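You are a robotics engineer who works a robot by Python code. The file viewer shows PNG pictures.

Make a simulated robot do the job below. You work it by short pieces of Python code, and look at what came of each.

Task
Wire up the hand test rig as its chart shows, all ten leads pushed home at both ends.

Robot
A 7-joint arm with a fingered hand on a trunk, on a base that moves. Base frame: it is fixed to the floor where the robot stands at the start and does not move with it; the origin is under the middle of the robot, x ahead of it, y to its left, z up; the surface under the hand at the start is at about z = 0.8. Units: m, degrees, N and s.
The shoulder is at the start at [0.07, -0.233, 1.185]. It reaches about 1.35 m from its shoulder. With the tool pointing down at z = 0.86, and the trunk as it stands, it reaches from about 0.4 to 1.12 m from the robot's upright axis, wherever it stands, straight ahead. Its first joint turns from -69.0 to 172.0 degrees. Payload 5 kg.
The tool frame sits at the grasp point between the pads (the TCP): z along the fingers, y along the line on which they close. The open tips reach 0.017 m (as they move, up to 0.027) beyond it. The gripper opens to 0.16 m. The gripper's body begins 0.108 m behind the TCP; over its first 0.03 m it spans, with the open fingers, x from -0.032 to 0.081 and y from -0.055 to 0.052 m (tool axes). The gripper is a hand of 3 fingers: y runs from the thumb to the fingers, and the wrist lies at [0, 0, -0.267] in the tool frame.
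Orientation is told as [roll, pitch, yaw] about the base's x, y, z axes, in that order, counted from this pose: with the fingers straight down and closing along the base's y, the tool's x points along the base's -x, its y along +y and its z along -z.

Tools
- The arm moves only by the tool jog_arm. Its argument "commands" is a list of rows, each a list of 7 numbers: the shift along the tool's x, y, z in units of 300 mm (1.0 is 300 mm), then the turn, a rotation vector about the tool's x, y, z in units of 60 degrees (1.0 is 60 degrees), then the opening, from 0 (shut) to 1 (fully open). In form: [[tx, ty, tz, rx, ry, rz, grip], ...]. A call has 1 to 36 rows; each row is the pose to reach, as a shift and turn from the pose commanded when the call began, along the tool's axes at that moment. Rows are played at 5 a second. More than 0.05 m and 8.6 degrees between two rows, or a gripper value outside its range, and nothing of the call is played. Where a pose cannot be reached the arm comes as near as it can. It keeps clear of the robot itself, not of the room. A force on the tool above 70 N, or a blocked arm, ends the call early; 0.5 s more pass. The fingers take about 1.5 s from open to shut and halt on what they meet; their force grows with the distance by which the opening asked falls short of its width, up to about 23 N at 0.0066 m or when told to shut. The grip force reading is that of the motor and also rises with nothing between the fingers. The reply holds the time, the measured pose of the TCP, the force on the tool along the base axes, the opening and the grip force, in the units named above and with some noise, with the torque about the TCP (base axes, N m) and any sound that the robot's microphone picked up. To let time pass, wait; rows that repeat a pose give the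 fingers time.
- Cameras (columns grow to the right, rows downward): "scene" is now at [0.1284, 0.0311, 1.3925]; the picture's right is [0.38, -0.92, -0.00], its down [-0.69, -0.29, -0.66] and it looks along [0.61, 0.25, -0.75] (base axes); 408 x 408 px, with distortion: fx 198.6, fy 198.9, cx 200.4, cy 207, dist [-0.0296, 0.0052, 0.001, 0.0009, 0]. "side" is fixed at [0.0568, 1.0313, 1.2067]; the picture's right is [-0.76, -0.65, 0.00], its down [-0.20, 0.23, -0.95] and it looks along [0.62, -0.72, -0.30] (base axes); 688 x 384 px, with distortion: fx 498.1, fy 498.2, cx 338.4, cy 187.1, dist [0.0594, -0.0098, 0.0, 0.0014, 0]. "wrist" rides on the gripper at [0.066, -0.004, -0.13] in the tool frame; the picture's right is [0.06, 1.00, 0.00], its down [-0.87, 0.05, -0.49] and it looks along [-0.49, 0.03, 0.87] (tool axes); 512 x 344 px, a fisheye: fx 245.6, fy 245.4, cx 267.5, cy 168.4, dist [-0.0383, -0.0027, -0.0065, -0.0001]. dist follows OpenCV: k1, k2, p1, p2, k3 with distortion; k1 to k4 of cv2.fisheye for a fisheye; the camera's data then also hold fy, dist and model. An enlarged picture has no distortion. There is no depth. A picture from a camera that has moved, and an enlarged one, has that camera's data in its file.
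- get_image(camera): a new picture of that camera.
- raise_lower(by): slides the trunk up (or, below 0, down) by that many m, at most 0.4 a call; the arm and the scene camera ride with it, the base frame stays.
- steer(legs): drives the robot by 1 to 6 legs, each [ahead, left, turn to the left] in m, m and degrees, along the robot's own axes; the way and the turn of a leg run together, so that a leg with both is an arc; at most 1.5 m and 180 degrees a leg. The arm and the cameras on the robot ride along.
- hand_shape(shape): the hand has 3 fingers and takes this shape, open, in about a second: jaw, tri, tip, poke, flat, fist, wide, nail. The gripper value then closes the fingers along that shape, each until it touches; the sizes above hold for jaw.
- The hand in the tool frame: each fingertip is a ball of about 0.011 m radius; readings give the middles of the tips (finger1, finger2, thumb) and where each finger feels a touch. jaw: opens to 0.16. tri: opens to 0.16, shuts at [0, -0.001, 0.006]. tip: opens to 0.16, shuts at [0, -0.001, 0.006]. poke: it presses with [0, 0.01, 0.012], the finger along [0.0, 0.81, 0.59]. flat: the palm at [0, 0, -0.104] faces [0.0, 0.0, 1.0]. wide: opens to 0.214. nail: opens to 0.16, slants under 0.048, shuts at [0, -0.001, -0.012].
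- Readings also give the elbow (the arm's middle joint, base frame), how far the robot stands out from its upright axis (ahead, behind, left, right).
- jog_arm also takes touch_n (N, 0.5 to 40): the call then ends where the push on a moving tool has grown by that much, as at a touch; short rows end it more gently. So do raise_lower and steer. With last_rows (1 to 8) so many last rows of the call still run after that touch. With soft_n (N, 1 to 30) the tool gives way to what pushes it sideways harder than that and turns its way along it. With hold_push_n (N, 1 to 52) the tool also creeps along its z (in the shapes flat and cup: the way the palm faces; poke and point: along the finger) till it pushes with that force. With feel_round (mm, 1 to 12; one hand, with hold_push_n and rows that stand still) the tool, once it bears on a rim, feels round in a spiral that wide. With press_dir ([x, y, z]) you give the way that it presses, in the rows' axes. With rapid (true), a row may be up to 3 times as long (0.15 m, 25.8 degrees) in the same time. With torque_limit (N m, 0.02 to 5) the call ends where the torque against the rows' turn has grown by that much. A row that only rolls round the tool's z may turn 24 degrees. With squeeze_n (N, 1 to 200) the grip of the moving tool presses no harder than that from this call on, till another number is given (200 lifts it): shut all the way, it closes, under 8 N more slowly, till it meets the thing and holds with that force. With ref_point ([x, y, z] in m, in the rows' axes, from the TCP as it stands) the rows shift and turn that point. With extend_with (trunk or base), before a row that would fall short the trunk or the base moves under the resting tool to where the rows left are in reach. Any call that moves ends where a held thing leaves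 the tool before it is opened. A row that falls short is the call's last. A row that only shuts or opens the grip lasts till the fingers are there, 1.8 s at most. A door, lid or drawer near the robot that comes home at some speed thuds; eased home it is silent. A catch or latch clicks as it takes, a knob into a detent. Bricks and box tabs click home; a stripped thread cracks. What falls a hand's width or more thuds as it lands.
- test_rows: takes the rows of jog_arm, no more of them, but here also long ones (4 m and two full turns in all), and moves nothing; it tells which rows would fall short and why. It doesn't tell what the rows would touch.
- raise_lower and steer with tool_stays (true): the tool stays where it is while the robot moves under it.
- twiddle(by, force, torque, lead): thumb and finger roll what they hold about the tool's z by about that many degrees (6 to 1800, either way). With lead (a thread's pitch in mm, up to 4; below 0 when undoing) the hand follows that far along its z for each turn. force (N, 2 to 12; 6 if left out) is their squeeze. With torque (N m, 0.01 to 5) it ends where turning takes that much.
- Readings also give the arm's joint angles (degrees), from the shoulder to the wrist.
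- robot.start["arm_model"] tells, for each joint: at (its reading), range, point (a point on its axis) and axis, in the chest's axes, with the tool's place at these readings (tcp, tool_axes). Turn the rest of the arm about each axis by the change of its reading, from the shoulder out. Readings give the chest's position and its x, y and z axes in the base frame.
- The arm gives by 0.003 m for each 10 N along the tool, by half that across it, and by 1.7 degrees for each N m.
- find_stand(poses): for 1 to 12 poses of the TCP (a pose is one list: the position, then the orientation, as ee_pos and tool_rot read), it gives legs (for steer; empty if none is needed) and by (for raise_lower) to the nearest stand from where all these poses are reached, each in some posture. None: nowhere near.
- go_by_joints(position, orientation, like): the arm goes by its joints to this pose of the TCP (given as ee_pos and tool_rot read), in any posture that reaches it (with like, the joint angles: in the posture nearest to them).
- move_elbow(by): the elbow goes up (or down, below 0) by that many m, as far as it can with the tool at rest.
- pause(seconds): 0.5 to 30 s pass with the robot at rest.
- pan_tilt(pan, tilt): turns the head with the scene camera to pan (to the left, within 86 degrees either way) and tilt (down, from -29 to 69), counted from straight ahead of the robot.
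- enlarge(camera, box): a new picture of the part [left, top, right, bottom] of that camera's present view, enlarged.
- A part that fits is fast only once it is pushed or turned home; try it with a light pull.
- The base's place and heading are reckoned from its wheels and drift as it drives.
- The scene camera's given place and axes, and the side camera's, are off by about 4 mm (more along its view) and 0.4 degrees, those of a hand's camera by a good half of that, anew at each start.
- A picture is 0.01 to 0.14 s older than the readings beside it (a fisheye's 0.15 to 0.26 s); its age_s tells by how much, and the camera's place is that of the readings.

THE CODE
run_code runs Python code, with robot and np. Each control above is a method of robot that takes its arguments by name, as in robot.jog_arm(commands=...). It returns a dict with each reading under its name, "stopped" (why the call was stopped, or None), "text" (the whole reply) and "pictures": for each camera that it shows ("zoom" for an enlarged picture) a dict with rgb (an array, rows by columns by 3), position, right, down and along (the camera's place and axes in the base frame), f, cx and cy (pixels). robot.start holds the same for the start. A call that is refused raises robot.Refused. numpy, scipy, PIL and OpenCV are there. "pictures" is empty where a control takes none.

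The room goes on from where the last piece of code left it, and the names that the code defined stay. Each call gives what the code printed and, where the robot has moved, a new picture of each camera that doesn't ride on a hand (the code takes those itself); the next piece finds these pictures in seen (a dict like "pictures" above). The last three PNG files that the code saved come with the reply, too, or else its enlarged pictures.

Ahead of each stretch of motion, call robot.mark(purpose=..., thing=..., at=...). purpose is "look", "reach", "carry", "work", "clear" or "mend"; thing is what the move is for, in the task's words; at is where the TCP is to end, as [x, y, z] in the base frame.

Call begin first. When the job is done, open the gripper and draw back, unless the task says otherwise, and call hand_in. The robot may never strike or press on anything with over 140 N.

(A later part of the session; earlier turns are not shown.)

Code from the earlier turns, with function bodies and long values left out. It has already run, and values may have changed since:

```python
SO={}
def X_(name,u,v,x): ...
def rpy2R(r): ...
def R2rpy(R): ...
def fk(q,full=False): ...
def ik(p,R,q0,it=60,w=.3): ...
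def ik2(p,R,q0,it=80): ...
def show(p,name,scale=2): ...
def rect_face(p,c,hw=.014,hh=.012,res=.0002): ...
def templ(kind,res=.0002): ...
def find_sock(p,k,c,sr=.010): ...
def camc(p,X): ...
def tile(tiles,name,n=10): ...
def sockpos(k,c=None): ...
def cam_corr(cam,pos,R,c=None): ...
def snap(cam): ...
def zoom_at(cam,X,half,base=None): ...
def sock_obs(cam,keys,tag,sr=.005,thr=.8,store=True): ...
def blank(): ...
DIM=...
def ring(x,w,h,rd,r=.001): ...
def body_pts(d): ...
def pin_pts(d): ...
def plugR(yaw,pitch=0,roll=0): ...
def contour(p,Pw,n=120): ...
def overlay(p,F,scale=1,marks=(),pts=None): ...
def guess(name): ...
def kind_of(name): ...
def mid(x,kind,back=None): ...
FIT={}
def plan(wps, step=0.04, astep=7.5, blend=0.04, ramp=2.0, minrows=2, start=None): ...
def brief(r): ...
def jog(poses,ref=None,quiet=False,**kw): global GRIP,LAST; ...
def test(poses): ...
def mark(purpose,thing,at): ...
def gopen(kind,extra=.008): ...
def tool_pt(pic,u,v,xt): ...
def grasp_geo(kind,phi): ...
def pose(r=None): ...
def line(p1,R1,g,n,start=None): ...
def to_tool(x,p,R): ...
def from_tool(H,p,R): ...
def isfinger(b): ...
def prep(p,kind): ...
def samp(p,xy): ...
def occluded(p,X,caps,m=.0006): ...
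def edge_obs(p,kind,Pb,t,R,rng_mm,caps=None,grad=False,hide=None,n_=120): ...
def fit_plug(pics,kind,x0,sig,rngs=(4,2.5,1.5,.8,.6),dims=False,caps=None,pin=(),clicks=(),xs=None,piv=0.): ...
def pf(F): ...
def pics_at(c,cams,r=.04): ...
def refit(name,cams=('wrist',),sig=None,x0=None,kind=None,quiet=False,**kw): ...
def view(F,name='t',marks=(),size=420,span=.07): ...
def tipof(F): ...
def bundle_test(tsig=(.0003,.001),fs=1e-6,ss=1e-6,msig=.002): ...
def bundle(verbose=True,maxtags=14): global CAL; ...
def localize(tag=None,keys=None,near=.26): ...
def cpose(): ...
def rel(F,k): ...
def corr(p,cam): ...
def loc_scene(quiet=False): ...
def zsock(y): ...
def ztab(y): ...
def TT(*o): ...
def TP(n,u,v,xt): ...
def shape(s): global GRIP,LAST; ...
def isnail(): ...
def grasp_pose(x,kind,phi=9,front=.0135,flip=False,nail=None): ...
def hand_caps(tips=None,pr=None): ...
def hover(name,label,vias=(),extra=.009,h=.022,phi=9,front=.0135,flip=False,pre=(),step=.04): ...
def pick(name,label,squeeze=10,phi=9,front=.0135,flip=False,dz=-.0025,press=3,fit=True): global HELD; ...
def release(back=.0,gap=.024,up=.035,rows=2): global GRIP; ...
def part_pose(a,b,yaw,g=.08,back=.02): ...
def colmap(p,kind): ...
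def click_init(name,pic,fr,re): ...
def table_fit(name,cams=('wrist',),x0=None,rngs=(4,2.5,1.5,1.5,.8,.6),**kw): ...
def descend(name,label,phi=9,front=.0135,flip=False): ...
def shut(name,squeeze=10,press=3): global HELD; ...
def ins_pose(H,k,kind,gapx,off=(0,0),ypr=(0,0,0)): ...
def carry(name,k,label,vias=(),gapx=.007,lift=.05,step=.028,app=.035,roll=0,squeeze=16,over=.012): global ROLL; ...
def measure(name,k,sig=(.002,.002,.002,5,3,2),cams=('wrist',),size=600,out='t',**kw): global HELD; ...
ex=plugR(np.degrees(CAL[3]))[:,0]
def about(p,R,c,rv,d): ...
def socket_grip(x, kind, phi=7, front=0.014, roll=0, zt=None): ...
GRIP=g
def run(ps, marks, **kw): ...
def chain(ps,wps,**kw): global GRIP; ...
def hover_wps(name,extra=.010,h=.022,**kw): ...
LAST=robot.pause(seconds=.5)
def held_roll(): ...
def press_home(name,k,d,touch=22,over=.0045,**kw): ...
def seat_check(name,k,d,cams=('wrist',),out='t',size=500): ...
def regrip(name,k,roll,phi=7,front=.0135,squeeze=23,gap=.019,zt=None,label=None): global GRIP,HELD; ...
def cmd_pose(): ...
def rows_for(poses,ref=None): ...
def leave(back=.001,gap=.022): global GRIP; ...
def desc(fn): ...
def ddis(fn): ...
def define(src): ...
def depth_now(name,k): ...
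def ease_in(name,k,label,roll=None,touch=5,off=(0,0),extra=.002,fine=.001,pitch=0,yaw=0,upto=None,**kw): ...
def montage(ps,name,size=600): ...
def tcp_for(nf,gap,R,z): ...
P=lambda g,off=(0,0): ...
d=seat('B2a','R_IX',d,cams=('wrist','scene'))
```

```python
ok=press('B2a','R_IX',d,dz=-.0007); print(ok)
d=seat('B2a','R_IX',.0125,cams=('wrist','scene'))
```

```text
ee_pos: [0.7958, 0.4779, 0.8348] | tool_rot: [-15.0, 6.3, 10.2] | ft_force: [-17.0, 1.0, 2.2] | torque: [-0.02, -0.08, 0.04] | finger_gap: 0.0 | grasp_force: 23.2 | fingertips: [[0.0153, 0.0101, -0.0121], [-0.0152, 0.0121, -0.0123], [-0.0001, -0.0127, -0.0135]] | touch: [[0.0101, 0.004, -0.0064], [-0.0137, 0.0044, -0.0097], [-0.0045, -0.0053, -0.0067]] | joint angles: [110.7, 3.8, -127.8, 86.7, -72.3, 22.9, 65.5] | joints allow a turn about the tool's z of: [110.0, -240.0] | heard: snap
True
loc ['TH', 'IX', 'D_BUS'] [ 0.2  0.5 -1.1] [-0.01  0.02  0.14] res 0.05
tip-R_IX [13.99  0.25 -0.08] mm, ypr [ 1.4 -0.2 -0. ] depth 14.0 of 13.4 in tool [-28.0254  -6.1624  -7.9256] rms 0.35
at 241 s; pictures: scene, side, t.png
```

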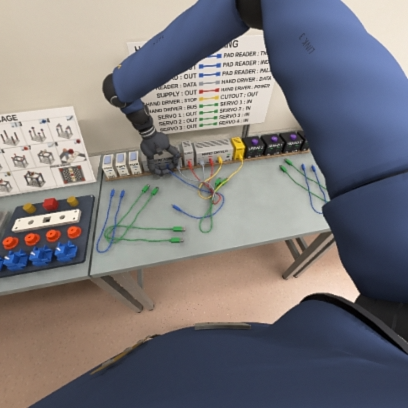

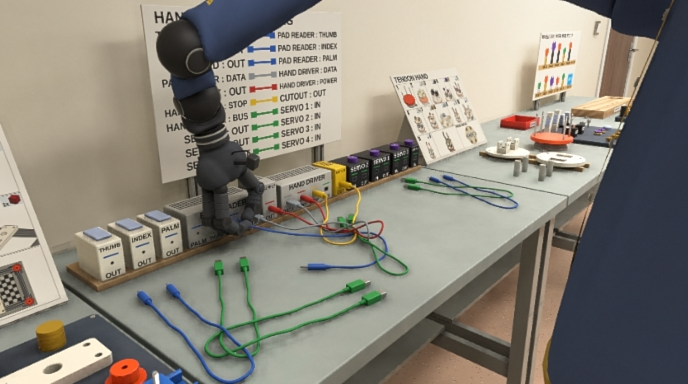

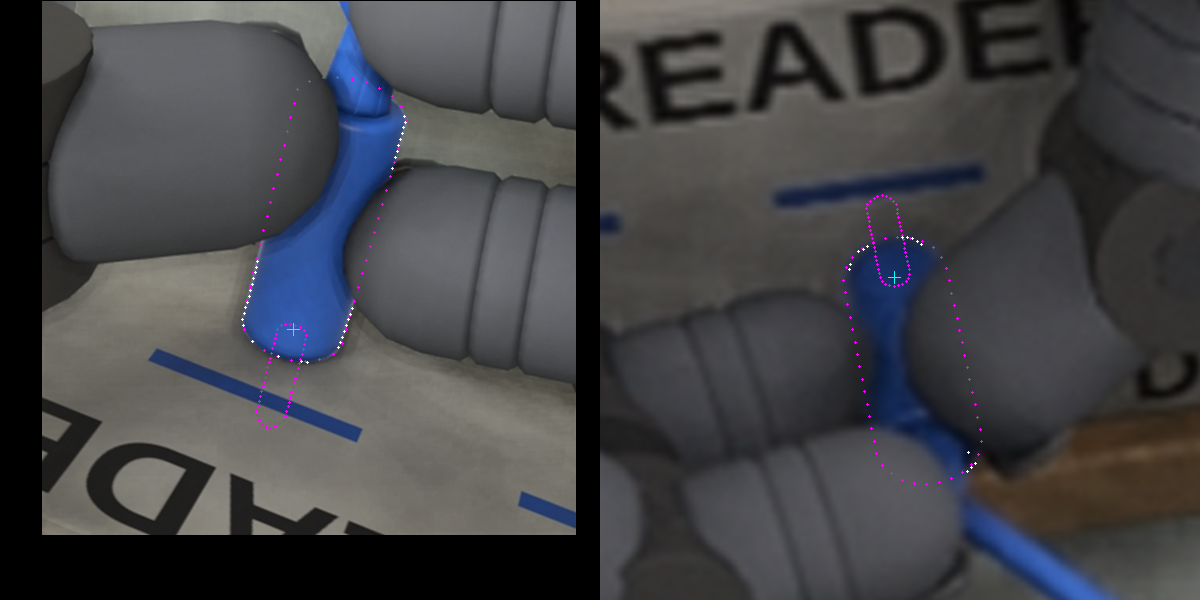

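```python
loc_scene()
for n,c,y in (('G2a',(.51,.476),-101),('G2b',(.466,.489),-101),('G1a',(.73,.58),-34),('G1b',(.707,.545),-34)):
    FIT[n]={'x':np.array([*c,.805,y,0,0])}; color_init(n,'scene',np.array([*c,.805]),r=.04); F=table_fit(n,cams=('scene','side'))
Fc=table_fit('G2b',cams=('scene','side'),dims=[.1,.1,.1,.1],pin=(0,1)); view(Fc,'t',size=600)
x=FIT['G2b']['x']
for phi in (5,10,16,22,30):
    pg,Rg,gap=grasp_pose(x,'g',phi=phi,nail=False)
    print(phi,pg,R2rpy(Rg)[2],gap)
    print('  ',robot.test_rows(commands=rows_for([(pose()[0]+[-.05,0,.08],rpy2R([0,0,0]),.2),(pg+[0,0,.08],Rg,.2),(pg,Rg,.2)]))['text'][:400])
print(robot.start['arm_model'])
```

```text
scene loc 11 [-0.  -0.2  0. ] [ 0.02 -0.01  0.01] res 0.24
G2a x [0.5082 0.4624 0.8045] ypr [-102.6    0.    -0. ] sd [0.12 0.08 0.09 0.34 0.1  0.2 ] n [(0, 0, 111), (1, 0, 106)] rms 0.55 dims [29.8 14.5 12.3] pl 13.0
G2b x [0.466  0.4756 0.8046] ypr [-100.     0.    -0.1] sd [0.1  0.07 0.09 0.31 0.1  0.2 ] n [(0, 0, 111), (1, 0, 105)] rms 0.42 dims [29.8 14.5 12.3] pl 13.0
G1a x [0.7444 0.5759 0.8052] ypr [-34.1  -0.    0. ] sd [0.13 0.08 0.09 0.26 0.1  0.19] n [(0, 0, 113), (1, 0, 112)] rms 0.34 dims [29.8 14.5 12.3] pl 13.0
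G1b x [0.721  0.5387 0.8052] ypr [-34.5  -0.   -0.1] sd [0.11 0.08 0.09 0.25 0.1  0.19] n [(0, 0, 113), (1, 0, 110)] rms 0.33 dims [29.8 14.5 12.3] pl 13.0
G2b x [0.466  0.476  0.8047] ypr [-100.1    0.    -0. ] sd [0.08 0.09 0.08 0.23 0.1  0.2 ] n [(0, 0, 109), (0, 1, 41), (1, 0, 105), (1, 1, 37)] rms 0.43 dims [29.2 15.  12. ] pl 13.2
5 [0.4705 0.5025 0.818 ] -95.12222368882901 0.013323443561764861
   would fall short: row 2, 3 (row 2: joint 5, 7 at its end (1 is at the shoulder); short by 0.079 m and 27.0 degrees; another posture of the arm reaches the last pose; with extend_with the robot looks for a place from which the rows are in reach)
fingertips at the last pose, as now bent (base frame): [[0.482, 0.518, 0.83], [0.481, 0.488, 0.831], [0.458, 0.506, 0.831]]
10 [0.4696 0.5011 0.818 ] -90.12222368882901 0.012414473857583402
   would fall short: row 2, 3 (row 2: joint 5, 7 at its end (1 is at the shoulder); short by 0.071 m and 23.0 degrees; another posture of the arm reaches the last pose; with extend_with the robot looks for a place from which the rows are in reach)
fingertips at the last pose, as now bent (base frame): [[0.48, 0.518, 0.83], [0.481, 0.488, 0.83], [0.457, 0.503, 0.831]]
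16 [0.4685 0.4993 0.818 ] -84.12222368882901 0.011665965402838228
   would fall short: row 2, 3 (row 2: joint 5, 7 at its end (1 is at the shoulder); short by 0.061 m and 19.0 degrees; another posture of the arm reaches the last pose; with extend_with the robot looks for a place from which the rows are in reach)
fingertips at the last pose, as now bent (base frame): [[0.477, 0.517, 0.83], [0.481, 0.487, 0.831], [0.456, 0.5, 0.831]]
22 [0.4674 0.4974 0.8179] -78.12222368882901 0.011302202451504387
   would fall short: row 2, 3 (row 2: joint 5, 7 at its end (1 is at the shoulder); short by 0.051 m and 14.0 degrees; another posture of the arm reaches the last pose; with extend_with the robot looks for a place from which the rows are in reach)
fingertips at the last pose, as now bent (base frame): [[0.475, 0.516, 0.83], [0.482, 0.487, 0.83], [0.455, 0.497, 0.831]]
30 [0.4659 0.4946 0.8179] -70.12222368882902 0.011482116354874831
   would fall short: row 2, 3 (row 2: joint 5, 7 at its end (1 is at the shoulder); short by 0.035 m and 9.0 degrees; another posture of the arm reaches the last pose; with extend_with the robot looks for a place from which the rows are in reach)
fingertips at the last pose, as now bent (base frame): [[0.471, 0.514, 0.83], [0.482, 0.486, 0.831], [0.454, 0.492, 0.831]]
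{'at': [120.76, -19.78, -83.22, 93.24, -83.7, 28.32, 116.34], 'range': [[-66.0, 170.0], [-23.0, 147.0], [-147.0, 147.0], [2.0, 144.0], [-84.0, 84.0], [-115.0, 115.0], [-172.0, 172.0]], 'point': [[0.0657, -0.1458, 0.0007], [0.0657, -0.2338, 0.0007], [0.2016, -0.1768, 0.0823], [0.5057, -0.0086, 0.27], [0.3682, 0.3937, 0.2463], [0.4087, 0.4136, 0.1636], [0.4091, 0.4136, 0.1086]], 'axis': [[0.0, -1.0, -0.0005], [0.5146, 0.0004, -0.8575], [0.8069, 0.3382, 0.4844], [-0.4767, -0.1116, 0.872], [0.7859, 0.3905, 0.4796], [-0.4439, 0.8961, -0.0022], [0.0063, 0.0006, -1.0]], 'slides': [False, False, False, False, False, False, False], 'tcp': [0.4104, 0.4138, -0.1031], 'tool_axes': [[-1.0, -0.0002, -0.0063], [-0.0002, 1.0, 0.0006], [0.0063, 0.0006, -1.0]]}
at 241 s; pictures: scene, side, t.png
```

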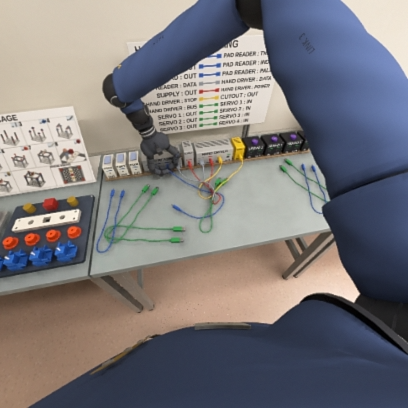

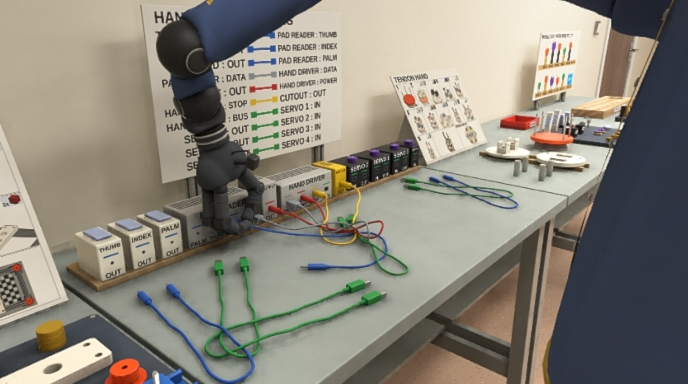

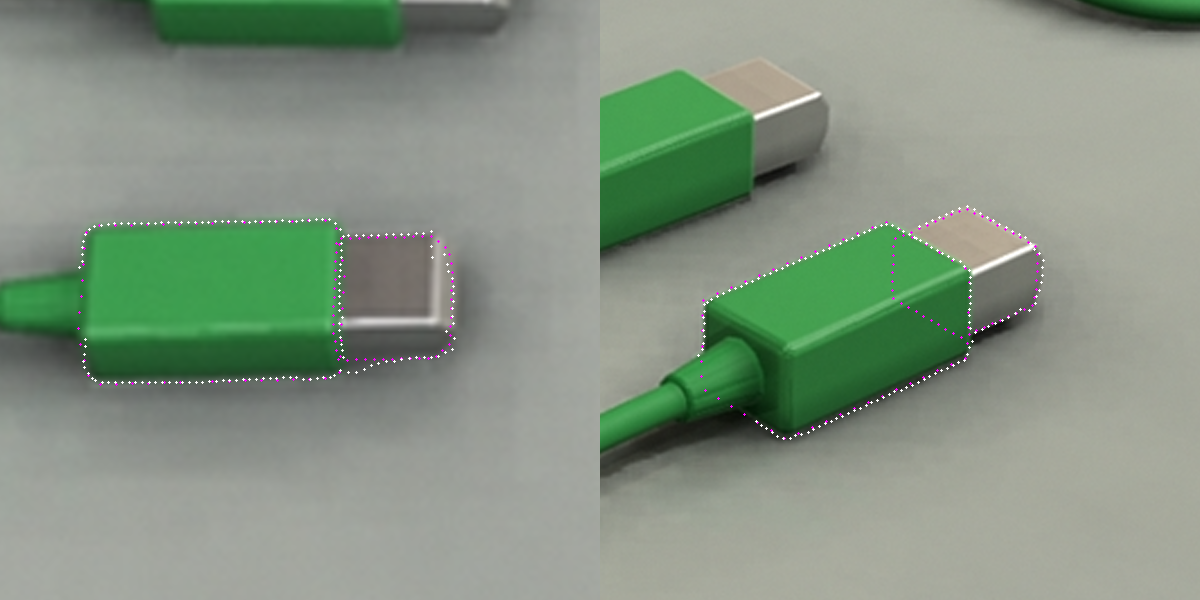

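```python
DIM['g'].update(L=.0295,w=.0148,h=.0121,pl=.013)
F=table_fit('G2b',cams=('scene','side')); blank()
pg,Rg,gap=grasp_pose(FIT['G2b']['x'],'g',phi=4,front=.012,nail=False); print(pg,gap)
Y=lambda y:rpy2R([0,0,y])
define('''
def test_long(W):
    # rows relative to the present pose, for test_rows
    return robot.test_rows(commands=rows_for([(np.array(p,float),R,.1) for p,R in W]))['text'].split('fingertips')[0]
''')
W=[([.74,.48,.93],Y(10)),([.68,.49,.93],Y(70)),([.6,.5,.92],Y(130)),([.52,.5,.9],Y(190)),([.48,.5,.88],Y(240)),(pg+[0,0,.03],Y(264)),(pg,Y(264))]
print(test_long(W))
W2=W+[([.48,.54,.93],Y(264)),([.52,.64,1.05],Y(250)),([.52,.67,1.25],Y(220)),([.52,.67,1.44],Y(190)),([.56,.35,1.44],Y(180)),([.58,.03,1.42],Y(175)),([.49,.04,1.30],Y(170)),([.46,.12,1.15],Y(100)),([.6,.12,.98],Y(20)),([.77,.05,.85],Y(4))]
print(test_long(W2))
```

```text
G2b x [0.466  0.4758 0.8046] ypr [-100.    0.   -0.] sd [0.1  0.07 0.09 0.31 0.1  0.2 ] n [(0, 0, 111), (1, 0, 105)] rms 0.41 dims [29.5 14.8 12.1] pl 13.0
[0.4705 0.5011 0.818 ] 0.013826373873825577
would fall short: row 5, 6, 7 (row 5: joint 5, 7 at its end (1 is at the shoulder); short by 0.01 m and 58.0 degrees; another posture of the arm reaches the last pose; with extend_with the robot looks for a place from which the rows are in reach)

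would fall short: row 5, 6, 7, 8, 9, 10, 11, 13, 14, 15 (row 5: joint 5, 7 at its end (1 is at the shoulder); short by 0.01 m and 58.0 degrees; another posture of the arm reaches the last pose; with extend_with the robot looks for a place from which the rows are in reach)
at 241 s; pictures: scene, side, z.png
```

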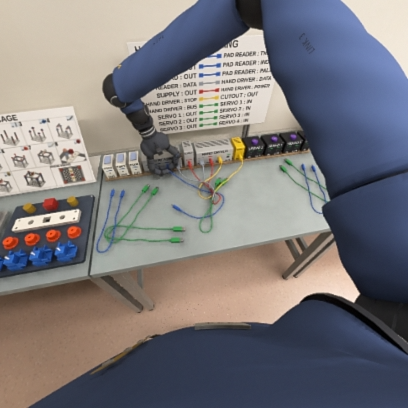

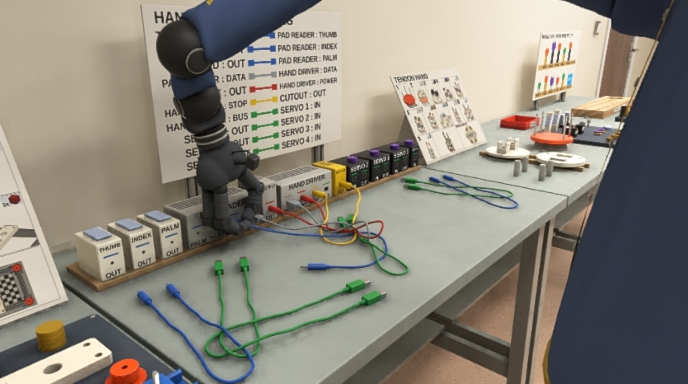

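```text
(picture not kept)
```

```python
define('''
def rows_for(poses,ref=None):
    p0,Ra=ref if ref is not None else cmd_pose(); out=[]; prev=np.zeros(3)
    for p,R,g in poses:
        v=np.degrees(Rot.from_matrix(Ra.T@R).as_rotvec()); a=np.linalg.norm(v)
        if a>1e-6:
            c=[v,v*(a-360)/a,v*(a+360)/a]; v=min(c,key=lambda q:np.linalg.norm(q-prev))
        prev=v; out.append([*map(float,Ra.T@(np.array(p)-p0)/.3),*map(float,v/60),float(np.clip(g,0,1))])
    return out
''')
print(test_long(W)); print(test_long(W2))
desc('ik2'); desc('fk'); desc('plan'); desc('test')
```

```text
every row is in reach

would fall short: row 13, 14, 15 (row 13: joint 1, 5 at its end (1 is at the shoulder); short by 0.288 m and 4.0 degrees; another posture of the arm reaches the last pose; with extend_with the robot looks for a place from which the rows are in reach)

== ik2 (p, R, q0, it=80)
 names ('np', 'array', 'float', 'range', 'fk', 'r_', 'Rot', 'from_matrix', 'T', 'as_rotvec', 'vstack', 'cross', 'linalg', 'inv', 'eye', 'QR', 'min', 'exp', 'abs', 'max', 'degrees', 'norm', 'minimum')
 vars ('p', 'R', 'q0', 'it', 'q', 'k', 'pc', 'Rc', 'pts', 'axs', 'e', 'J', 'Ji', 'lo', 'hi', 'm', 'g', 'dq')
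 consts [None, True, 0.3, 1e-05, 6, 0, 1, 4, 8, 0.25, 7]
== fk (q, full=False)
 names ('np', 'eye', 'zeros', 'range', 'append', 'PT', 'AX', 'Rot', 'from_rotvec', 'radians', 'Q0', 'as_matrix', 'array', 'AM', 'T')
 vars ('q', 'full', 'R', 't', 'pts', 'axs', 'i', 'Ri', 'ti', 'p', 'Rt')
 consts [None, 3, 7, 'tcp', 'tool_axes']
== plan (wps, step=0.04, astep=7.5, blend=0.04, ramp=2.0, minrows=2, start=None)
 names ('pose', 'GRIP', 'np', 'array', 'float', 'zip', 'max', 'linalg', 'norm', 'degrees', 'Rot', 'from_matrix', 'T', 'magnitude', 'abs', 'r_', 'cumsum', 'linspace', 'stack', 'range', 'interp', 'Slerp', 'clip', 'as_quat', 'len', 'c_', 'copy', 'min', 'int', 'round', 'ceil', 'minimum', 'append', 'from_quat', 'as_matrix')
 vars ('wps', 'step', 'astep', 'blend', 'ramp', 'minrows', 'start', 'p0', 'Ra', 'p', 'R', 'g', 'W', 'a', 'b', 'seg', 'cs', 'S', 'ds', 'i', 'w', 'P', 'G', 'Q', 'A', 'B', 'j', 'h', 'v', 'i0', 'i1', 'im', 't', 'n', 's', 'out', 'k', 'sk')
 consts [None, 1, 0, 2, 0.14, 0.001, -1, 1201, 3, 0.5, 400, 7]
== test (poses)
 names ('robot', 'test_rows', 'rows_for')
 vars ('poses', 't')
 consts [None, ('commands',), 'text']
at 241 s; pictures: scene, side
```

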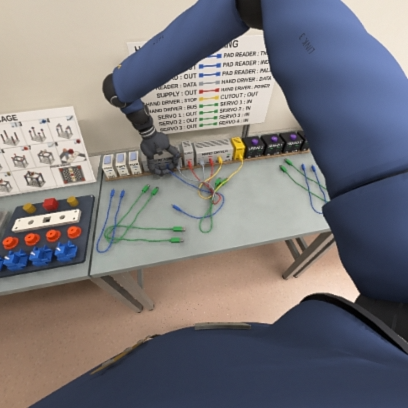

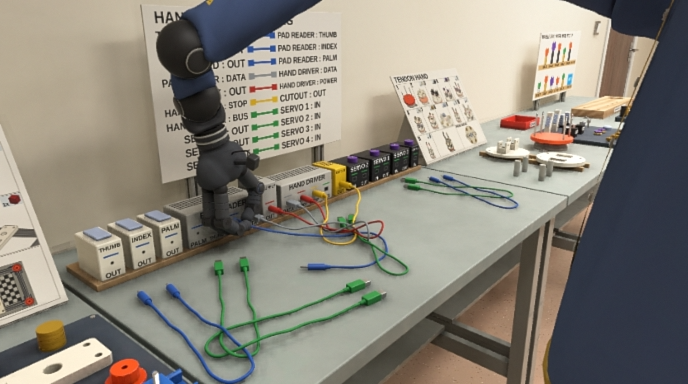

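```python
PR=lambda y,pit=0,roll=0:plugR(y,pit,roll)@Y(0)
print(R2rpy(PR(0,40)))
W=[([.70,.48,.93],Y(60)),([.56,.5,.91],Y(170)),(pg+[0,0,.03],Y(264)),(pg,Y(264))]
for pit,y1,y2,zz in ((30,-40,-80,1.43),(45,-20,-70,1.43),(60,0,-60,1.43),(75,0,-80,1.43),(45,0,0,1.43)):
    W2=W+[([.48,.54,.93],Y(250)),([.52,.64,1.05],PR(170,0)),([.52,.67,1.22],PR(80,pit*.3)),([.53,.67,zz],PR(10,pit)),([.53,.45,zz],PR(y1,pit)),([.49,.21,zz-.03],PR(y2,pit)),([.49,.10,1.27],PR(y2,pit*.7)),([.50,.01,1.13],PR(-50,pit*.3)),([.62,.03,.97],PR(-10,0)),([.77,.05,.85],Y(4))]
    print(pit,y1,y2,test_long(W2))
```

```text
[  0. -40.   0.]
30 -40 -80 would fall short: row 9, 10, 11, 12, 13 (row 9: joint 1, 5 at its end (1 is at the shoulder); short by 0.023 m and 5.0 degrees; another posture of the arm reaches the last pose; with extend_with the robot looks for a place from which the rows are in reach)

45 -20 -70 would fall short: row 10, 11, 12, 13 (row 10: joint 1, 5 at its end (1 is at the shoulder); short by 0.242 m and 52.0 degrees; another posture of the arm reaches the last pose; with extend_with the robot looks for a place from which the rows are in reach)

60 0 -60 would fall short: row 10, 11, 12, 13 (row 10: joint 1, 5 at its end (1 is at the shoulder); short by 0.205 m and 53.0 degrees; another posture of the arm reaches the last pose; with extend_with the robot looks for a place from which the rows are in reach)

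75 0 -80 would fall short: row 9, 10, 11, 12, 13, 14 (row 9: joint 1, 4, 5 at its end (1 is at the shoulder); short by 0.017 m and 1.0 degrees; another posture of the arm reaches the last pose; with extend_with the robot looks for a place from which the rows are in reach)

45 0 0 would fall short: row 10, 11, 12, 13 (row 10: joint 1, 5 at its end (1 is at the shoulder); short by 0.062 m and 0.0 degrees; another posture of the arm reaches the last pose; with extend_with the robot looks for a place from which the rows are in reach)
at 241 s; pictures: scene, side
```

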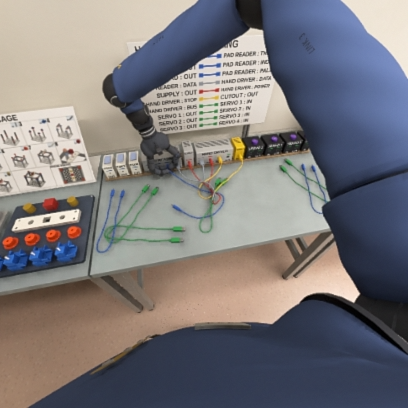

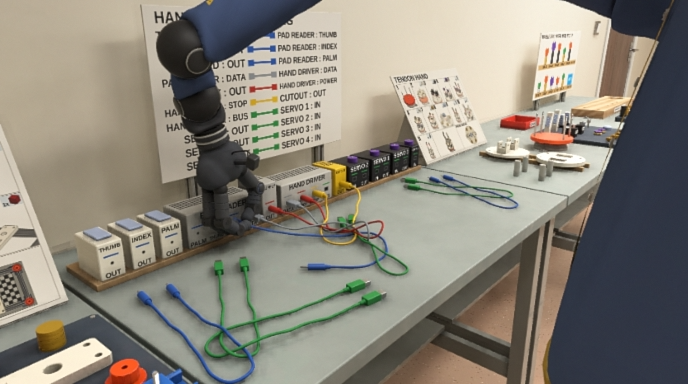

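```python
def test_h(W,h):
    return test_long([(np.array(p,float)-[0,0,h],R) for p,R in W])
W=[([.70,.48,.93],Y(60)),([.56,.5,.91],Y(170)),(pg+[0,0,.03],Y(264)),(pg,Y(264))]
for h in (.15,.25,.32):
  for pit,y1,y2,zz in ((0,-40,-80,1.43),(25,-40,-80,1.43)):
    W2=W+[([.48,.54,.93],Y(250)),([.52,.64,1.05],PR(170,0)),([.52,.67,1.22],PR(80,pit*.3)),([.53,.67,zz],PR(10,pit)),([.53,.45,zz],PR(y1,pit)),([.49,.21,zz-.03],PR(y2,pit*.5)),([.49,.10,1.27],PR(y2,pit*.3)),([.50,.01,1.13],PR(-50,0)),([.62,.03,.97],PR(-10,0)),([.795,.05,.84],Y(4)),([.795,-.195,.84],Y(4))]
    print(h,pit,y1,y2,test_h(W2,h))
```

```text
0.15 0 -40 -80 would fall short: row 12 (row 12: joint 3, 5 at its end (1 is at the shoulder); short by 0.053 m and 10.0 degrees; another posture of the arm reaches the last pose; with extend_with the robot looks for a place from which the rows are in reach)

0.15 25 -40 -80 would fall short: row 12 (row 12: joint 3, 5 at its end (1 is at the shoulder); short by 0.051 m and 10.0 degrees; another posture of the arm reaches the last pose; with extend_with the robot looks for a place from which the rows are in reach)

0.25 0 -40 -80 every row is in reach

0.25 25 -40 -80 every row is in reach

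0.32 0 -40 -80 every row is in reach

0.32 25 -40 -80 every row is in reach
at 241 s; pictures: scene, side
```

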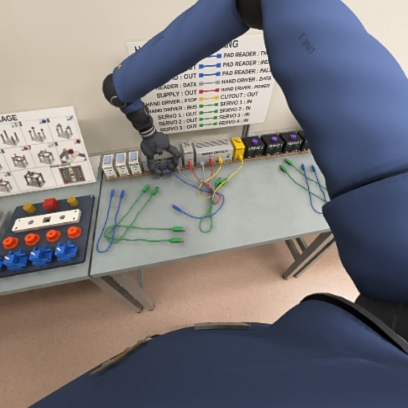

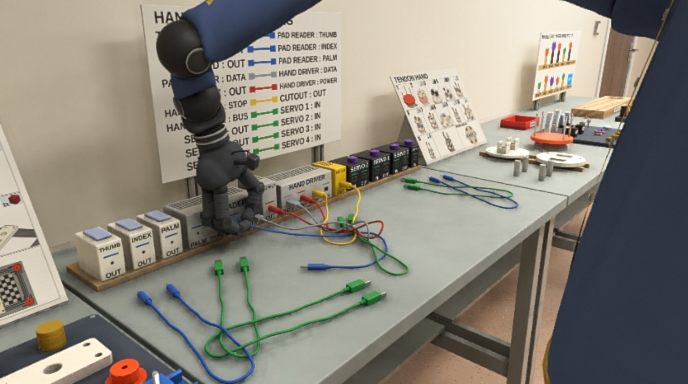

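```python
for h in (.25,.33):
    for yw in (-96,-86,-76):
        print(h,yw,test_h([([.72,.48,.93],Y(0)),([.56,.5,.91],Y(-50)),(pg+[0,0,.03],Y(yw)),(pg,Y(yw))],h))
```

```text
0.25 -96 would fall short: row 3, 4 (row 3: joint 5, 7 at its end (1 is at the shoulder); short by 0.049 m and 20.0 degrees; another posture of the arm reaches the last pose; with extend_with the robot looks for a place from which the rows are in reach)

0.25 -86 would fall short: row 3, 4 (row 3: joint 5, 7 at its end (1 is at the shoulder); short by 0.033 m and 11.0 degrees; another posture of the arm reaches the last pose; with extend_with the robot looks for a place from which the rows are in reach)

0.25 -76 would fall short: row 3 (row 3: joint 5, 7 at its end (1 is at the shoulder); short by 0.01 m and 3.0 degrees; another posture of the arm reaches the last pose; with extend_with the robot looks for a place from which the rows are in reach)

0.33 -96 would fall short: row 3, 4 (row 3: joint 5, 7 at its end (1 is at the shoulder); short by 0.031 m and 14.0 degrees; another posture of the arm reaches the last pose; with extend_with the robot looks for a place from which the rows are in reach)

0.33 -86 would fall short: row 3 (row 3: joint 5, 7 at its end (1 is at the shoulder); short by 0.011 m and 4.0 degrees; another posture of the arm reaches the last pose; with extend_with the robot looks for a place from which the rows are in reach)

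0.33 -76 every row is in reach
at 241 s; pictures: scene, side
```

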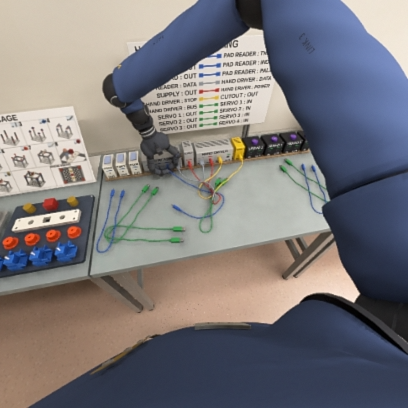

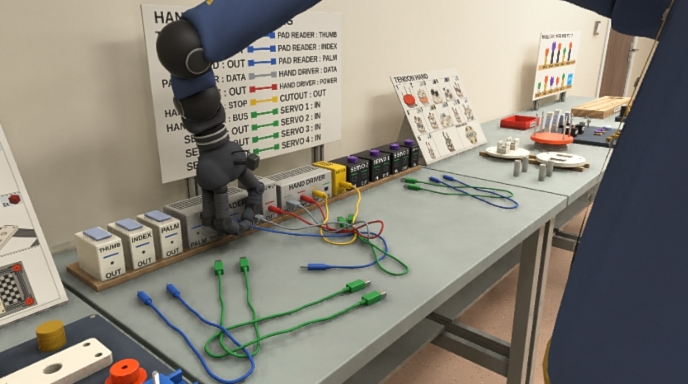

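```python
ps,p1,R1=release(gap=.012,up=.045,back=.015)
ps=chain(ps,[(p1,R1,.014/.16),(np.array([.71,.49,.94]),Y(45),.25)],step=.03,blend=.025)
r=run(ps,{0:('clear','blue lead, first plug',[.71,.49,.94])})
mark('reach','green lead 1, first plug',pg); shape('jaw')
g=.0235/.16
ps=plan([(np.array([.63,.495,.93]),Y(115),.6),(np.array([.55,.50,.91]),Y(185),.3),(pg+[.005,0,.06],Y(250),g),(pg+[0,0,.02],Y(264),g)],step=.035,astep=8.2,blend=.02); ps+=[ps[-1]]
print(len(ps),test(ps)[:20])
r=run(ps,{0:('reach','green lead 1, first plug',pg)})
localize(near=.35); F=table_fit('G2b',cams=('wrist','side')); view(F,'t',size=500); show(snap('wrist'),'w',2)
```

```text
at [0.7101, 0.4906, 0.9416] [-0.2, 0.1, 44.6] [-0.6, 0.4, 0.6] [120.6, 17.4, -120.3, 108.5, -62.0, 21.1, 44.2] [[0.015, 0.03, -0.0121], [-0.0155, 0.0306, -0.0107], [-0.0002, -0.0314, -0.0131]]
30 every row is in reac
at [0.47, 0.5011, 0.8373] [0.0, 0.3, -95.9] [0.2, 0.5, 0.1] [125.1, 6.8, -130.2, 136.2, -42.0, 2.7, -146.1] [[0.0145, 0.0221, 0.0067], [-0.0153, 0.0223, 0.0064], [0.0004, -0.0232, 0.0045]]
no sockets seen
G2b x [0.4677 0.4778 0.8039] ypr [-100.     0.1   -0.2] sd [0.04 0.06 0.09 0.12 0.1  0.15] n [(0, 0, 107), (1, 0, 49)] rms 0.30 dims [29.5 14.8 12.1] pl 13.0
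at 252 s; pictures: scene, side, t.png, w.png
```

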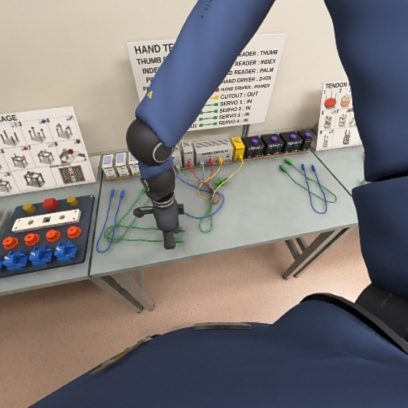

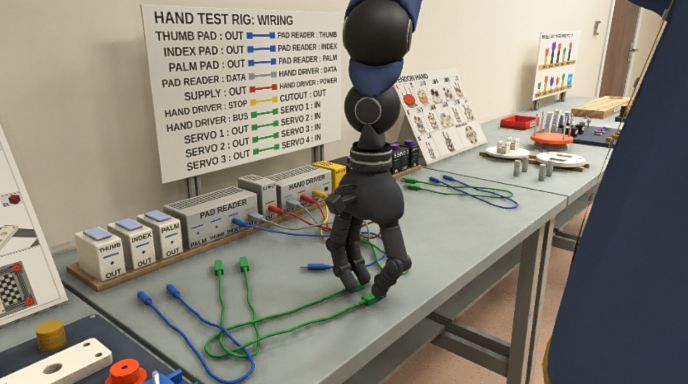

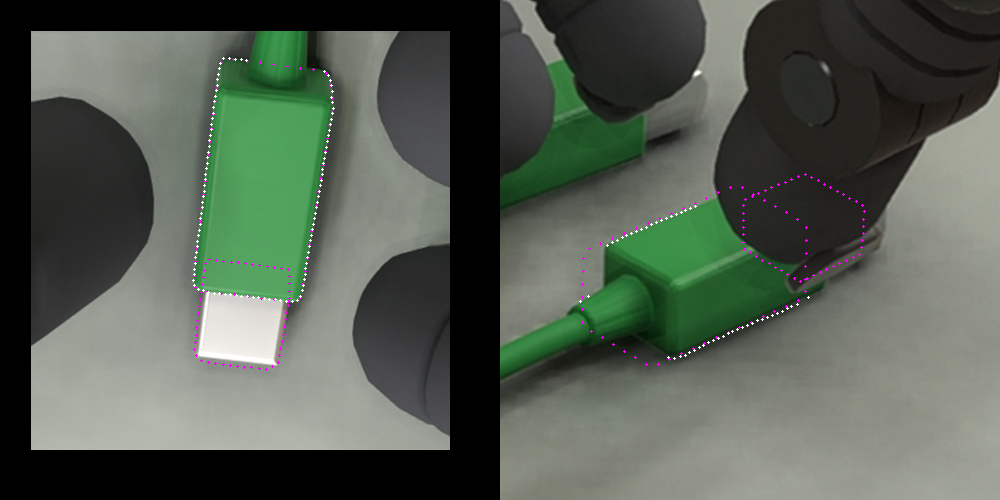

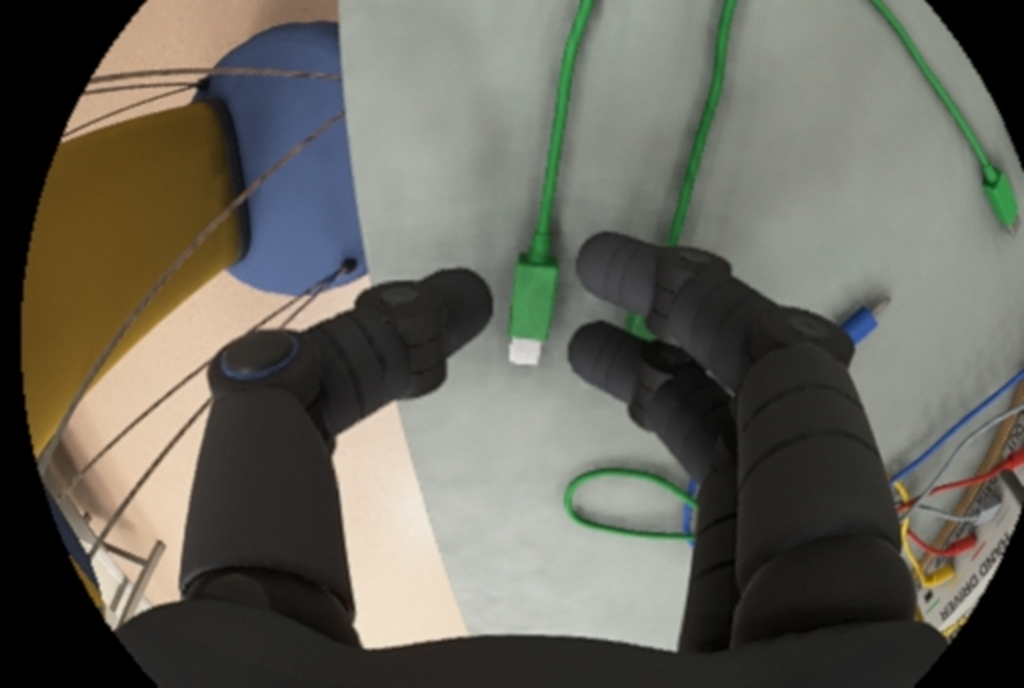

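```python
F=table_fit('G2b',cams=('wrist',))
x0=descend('G2b','green lead 1, first plug',phi=4,front=.012)
print(LAST['text'])
p,R=pose()
Fc=refit('G2b',('wrist',),x0=x0,sig=(.003,.003,.00005,8,.1,.1),rngs=(3,2,1.5,1,.8,.6),dims=[.1,.1,1e-4,.1],pin=(0,)); print(Fc['dims'],Fc['pl'],to_tool(Fc['x'],p,R)[0]*1e3)
view(Fc,'t',size=600); montage([zoom_at('side',p-[0,0,.008],32),zoom_at('scene',p-[0,0,.008],14)],'m',800)
```

```text
G2b x [0.4678 0.4784 0.805 ] ypr [-99.9   0.    0. ] sd [0.04 0.09 0.17 0.12 0.1  0.16] n [(0, 0, 107)] rms 0.11 dims [29.5 14.8 12.1] pl 13.0
down [-0.3 -0.2 -0.4] [0.9, 0.6, 0.3] None True
time_s: 253.7
ee_pos: [0.4709, 0.5054, 0.8188]
tool_rot: [0.0, -0.2, -96.0]
ft_force: [0.9, 0.6, 0.3]
torque: [-0.03, -0.04, 0.01]
finger_gap: 0.0248
grasp_force: 0.0
shape: jaw
fingertips: [[0.0146, 0.023, 0.0063], [-0.015, 0.0226, 0.0064], [0.0004, -0.0232, 0.0045]]
joint angles: [123.4, 5.3, -131.3, 135.1, -41.6, 1.3, -146.1]
elbow: [0.5566, 0.2411, 1.4999]
joints allow a turn about the tool's z of: [320.0, -20.0]
trunk travel left (down, up): [-0.601, 0.339]
robot x, y, heading: [-0.0003, 0.4932, 0.0]
stands out: [0.65, 0.28, 0.28, 0.36]
chest position: [0.0078, 0.489, 1.2104]
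chest axes: [[1.0, 0.004, -0.004], [-0.004, 1.0, 0.0019], [0.004, -0.0019, 1.0]]
head pan, tilt: [-11.9, 52.0]
stopped in row 7: the force on the tool changed by as much as was asked; the commanded pose now lies on the row's line, as far along as the tool got
G2b x [0.4664 0.4779 0.8046] ypr [-99.7  -0.    0. ] sd [0.04 0.06 0.05 0.11 0.1  0.1 ] n [(0, 0, 107), (0, 1, 27)] rms 0.14 dims [29.3 14.8 12.1] pl 12.1
[0.0293 0.0148 0.0121] 0.01211711194241986 [-26.1419  -2.9298  12.951 ]
at 254 s; pictures: scene, side, t.png, m.png
```

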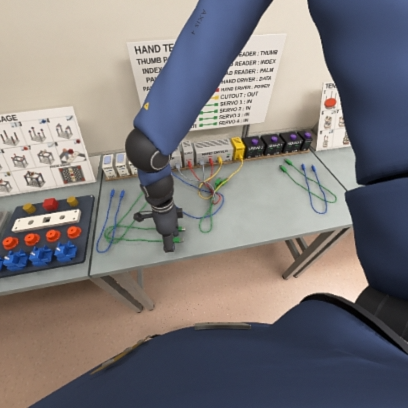

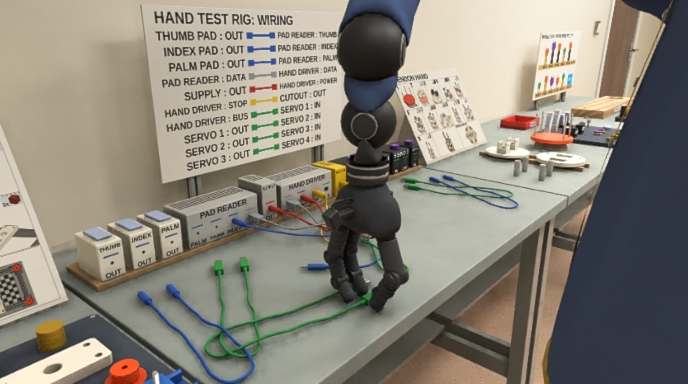

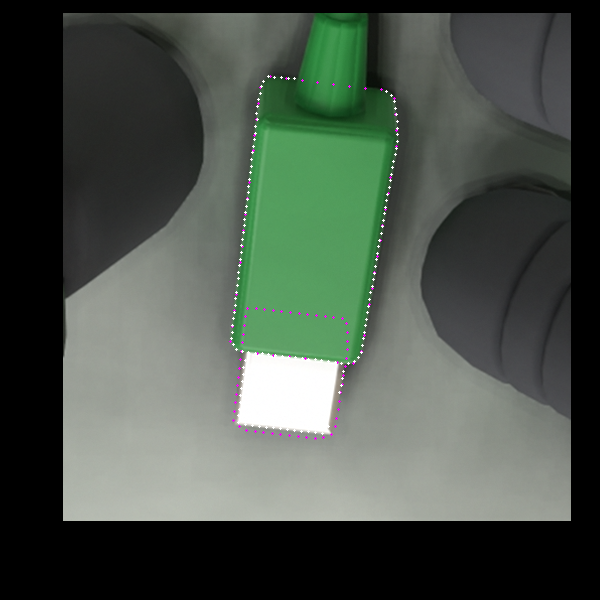

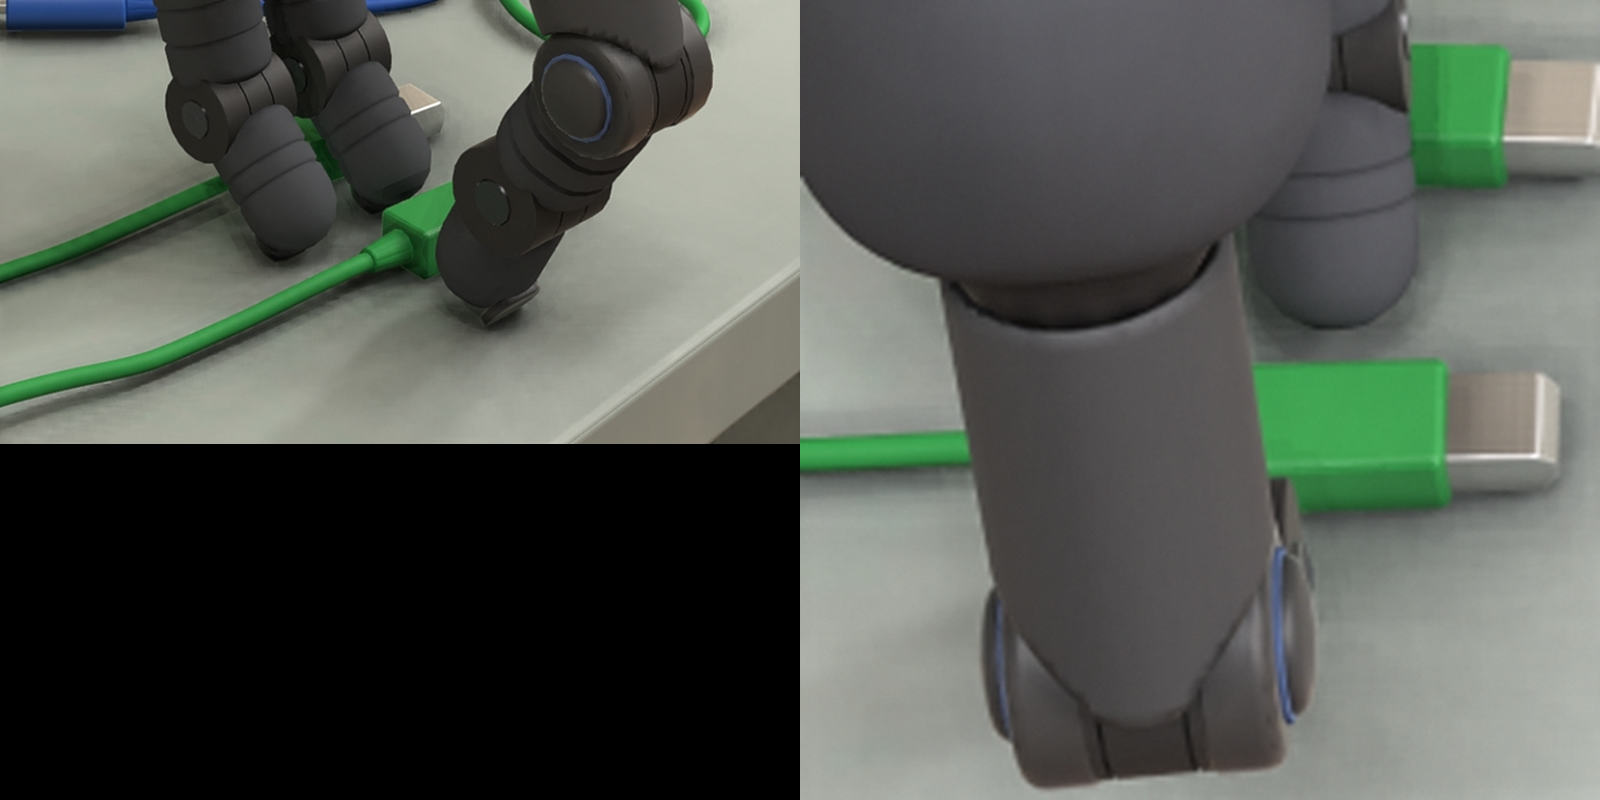

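```python
DIM['g'].update(L=.0294,w=.0148,h=.0121,pl=.0125)
p,R=pose(); Rn=plugR(R2rpy(R)[2],0,2.8)@Y(0); pn=p+R[:,0]*.0008+[0,0,-.0022]
r=jog([(p+(pn-p)*.5,Rn,GRIP),(pn,Rn,GRIP),(pn,Rn,0),(pn,Rn,0)],squeeze_n=10)
p,R=pose()
F=refit('G2b',('wrist',),x0=Fc['x'],sig=(.003,.003,.001,8,2,4),pin=(0,),rngs=(3,2.5,1.5,1.5,.8,.6)); HELD=to_tool(F['x'],p,R); print(HELD[0]*1e3,R2rpy(R)); view(F,'t',size=600)
```

```text
ee_pos: [0.4696, 0.5064, 0.8196] | tool_rot: [2.5, -0.2, -95.9] | ft_force: [-2.6, 1.2, 7.7] | mean force: [-1.26, 0.26, 8.6] | torque: [-0.01, 0.17, -0.01] | finger_gap: 0.0085 | grasp_force: 9.7 | fingertips: [[0.0151, 0.0078, 0.0067], [-0.0152, 0.0152, 0.0054], [-0.0005, -0.0185, 0.0042]] | touch: [[0.011, 0.0013, 0.0116], [-0.0157, 0.006, 0.006], [0.0007, -0.0182, 0.015]] | joint angles: [122.8, 4.7, -129.8, 136.2, -44.3, -1.5, -144.1] | joints allow a turn about the tool's z of: [310.0, -30.0]
G2b x [0.4645 0.4766 0.8055] ypr [-96.    2.9  -0.6] sd [0.05 0.52 0.7  0.19 0.53 0.53] n [(0, 0, 61), (0, 1, 25)] rms 0.20 dims [29.4 14.8 12.1] pl 12.5
[-27.5987  -3.6617  12.3472] [  2.5739  -0.1036 -95.8885]
at 256 s; pictures: scene, side, t.png
```

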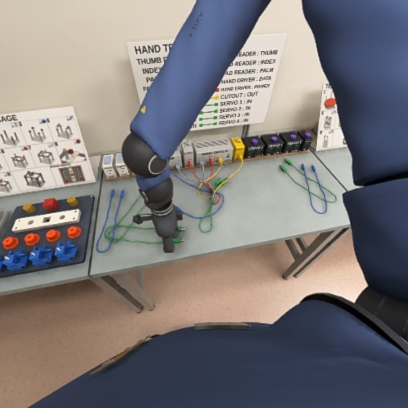

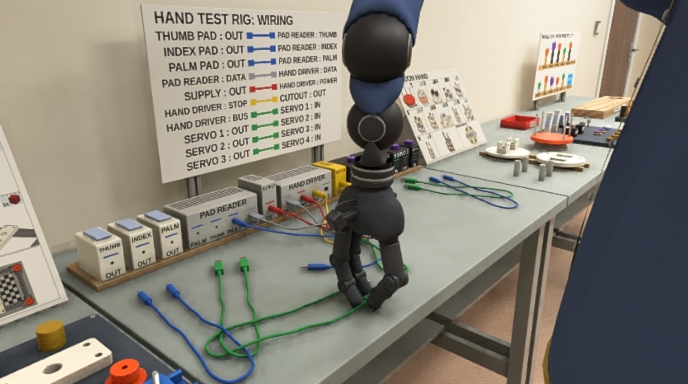

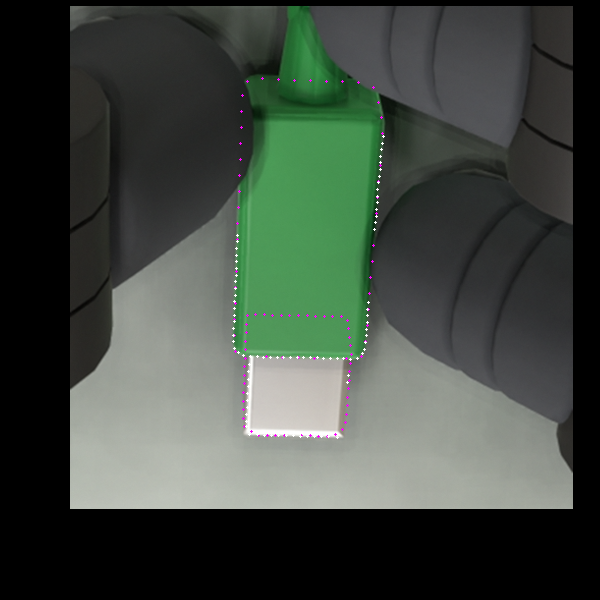

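```python
p,R=cmd_pose(); p0=pose()[0]
mark('carry','green lead 1, first plug to SERVO 2 OUT',SO['S2O']-ex*.03)
r=jog([(p0+[0,0,z],R,0) for z in (0,.004,.01,.015,.015,.015)])
p,R=pose()
F=refit('G2b',('wrist',),x0=from_tool(HELD,p,R),sig=(.003,.003,.003,8,8,8),pin=(0,),rngs=(4,3,2.5,1.5,1.5,.8,.6)); print(to_tool(F['x'],p,R)[0]*1e3); view(F,'t',size=600)
montage([zoom_at('side',p-[0,0,.008],32),zoom_at('scene',p-[0,0,.008],14)],'m',800)
```

```text
ee_pos: [0.4713, 0.5067, 0.8328] | tool_rot: [2.9, -0.3, -96.0] | ft_force: [-0.1, 0.6, 0.5] | mean force: [0.12, -0.05, 0.03] | torque: [-0.03, -0.01, 0.0] | finger_gap: 0.0018 | grasp_force: 10.1 | fingertips: [[0.0144, 0.0037, 0.0058], [-0.0146, 0.0109, 0.0062], [0.0006, -0.0129, 0.0027]] | touch: [[0.0087, 0.001, 0.0174], [-0.0113, 0.0074, 0.0163], [0.0002, -0.0061, 0.0095]] | joint angles: [124.2, 5.3, -128.7, 136.7, -44.8, -0.1, -143.6] | joints allow a turn about the tool's z of: [310.0, -30.0]
G2b x [0.4676 0.4755 0.8155] ypr [-94.    3.6 -41.3] sd [0.04 0.63 0.84 0.27 0.6  1.03] n [(0, 0, 30), (0, 1, 32)] rms 0.46 dims [29.4 14.8 12.1] pl 12.5
[-29.7473  -1.9     18.0113]
at 258 s; pictures: scene, side, t.png, m.png
```

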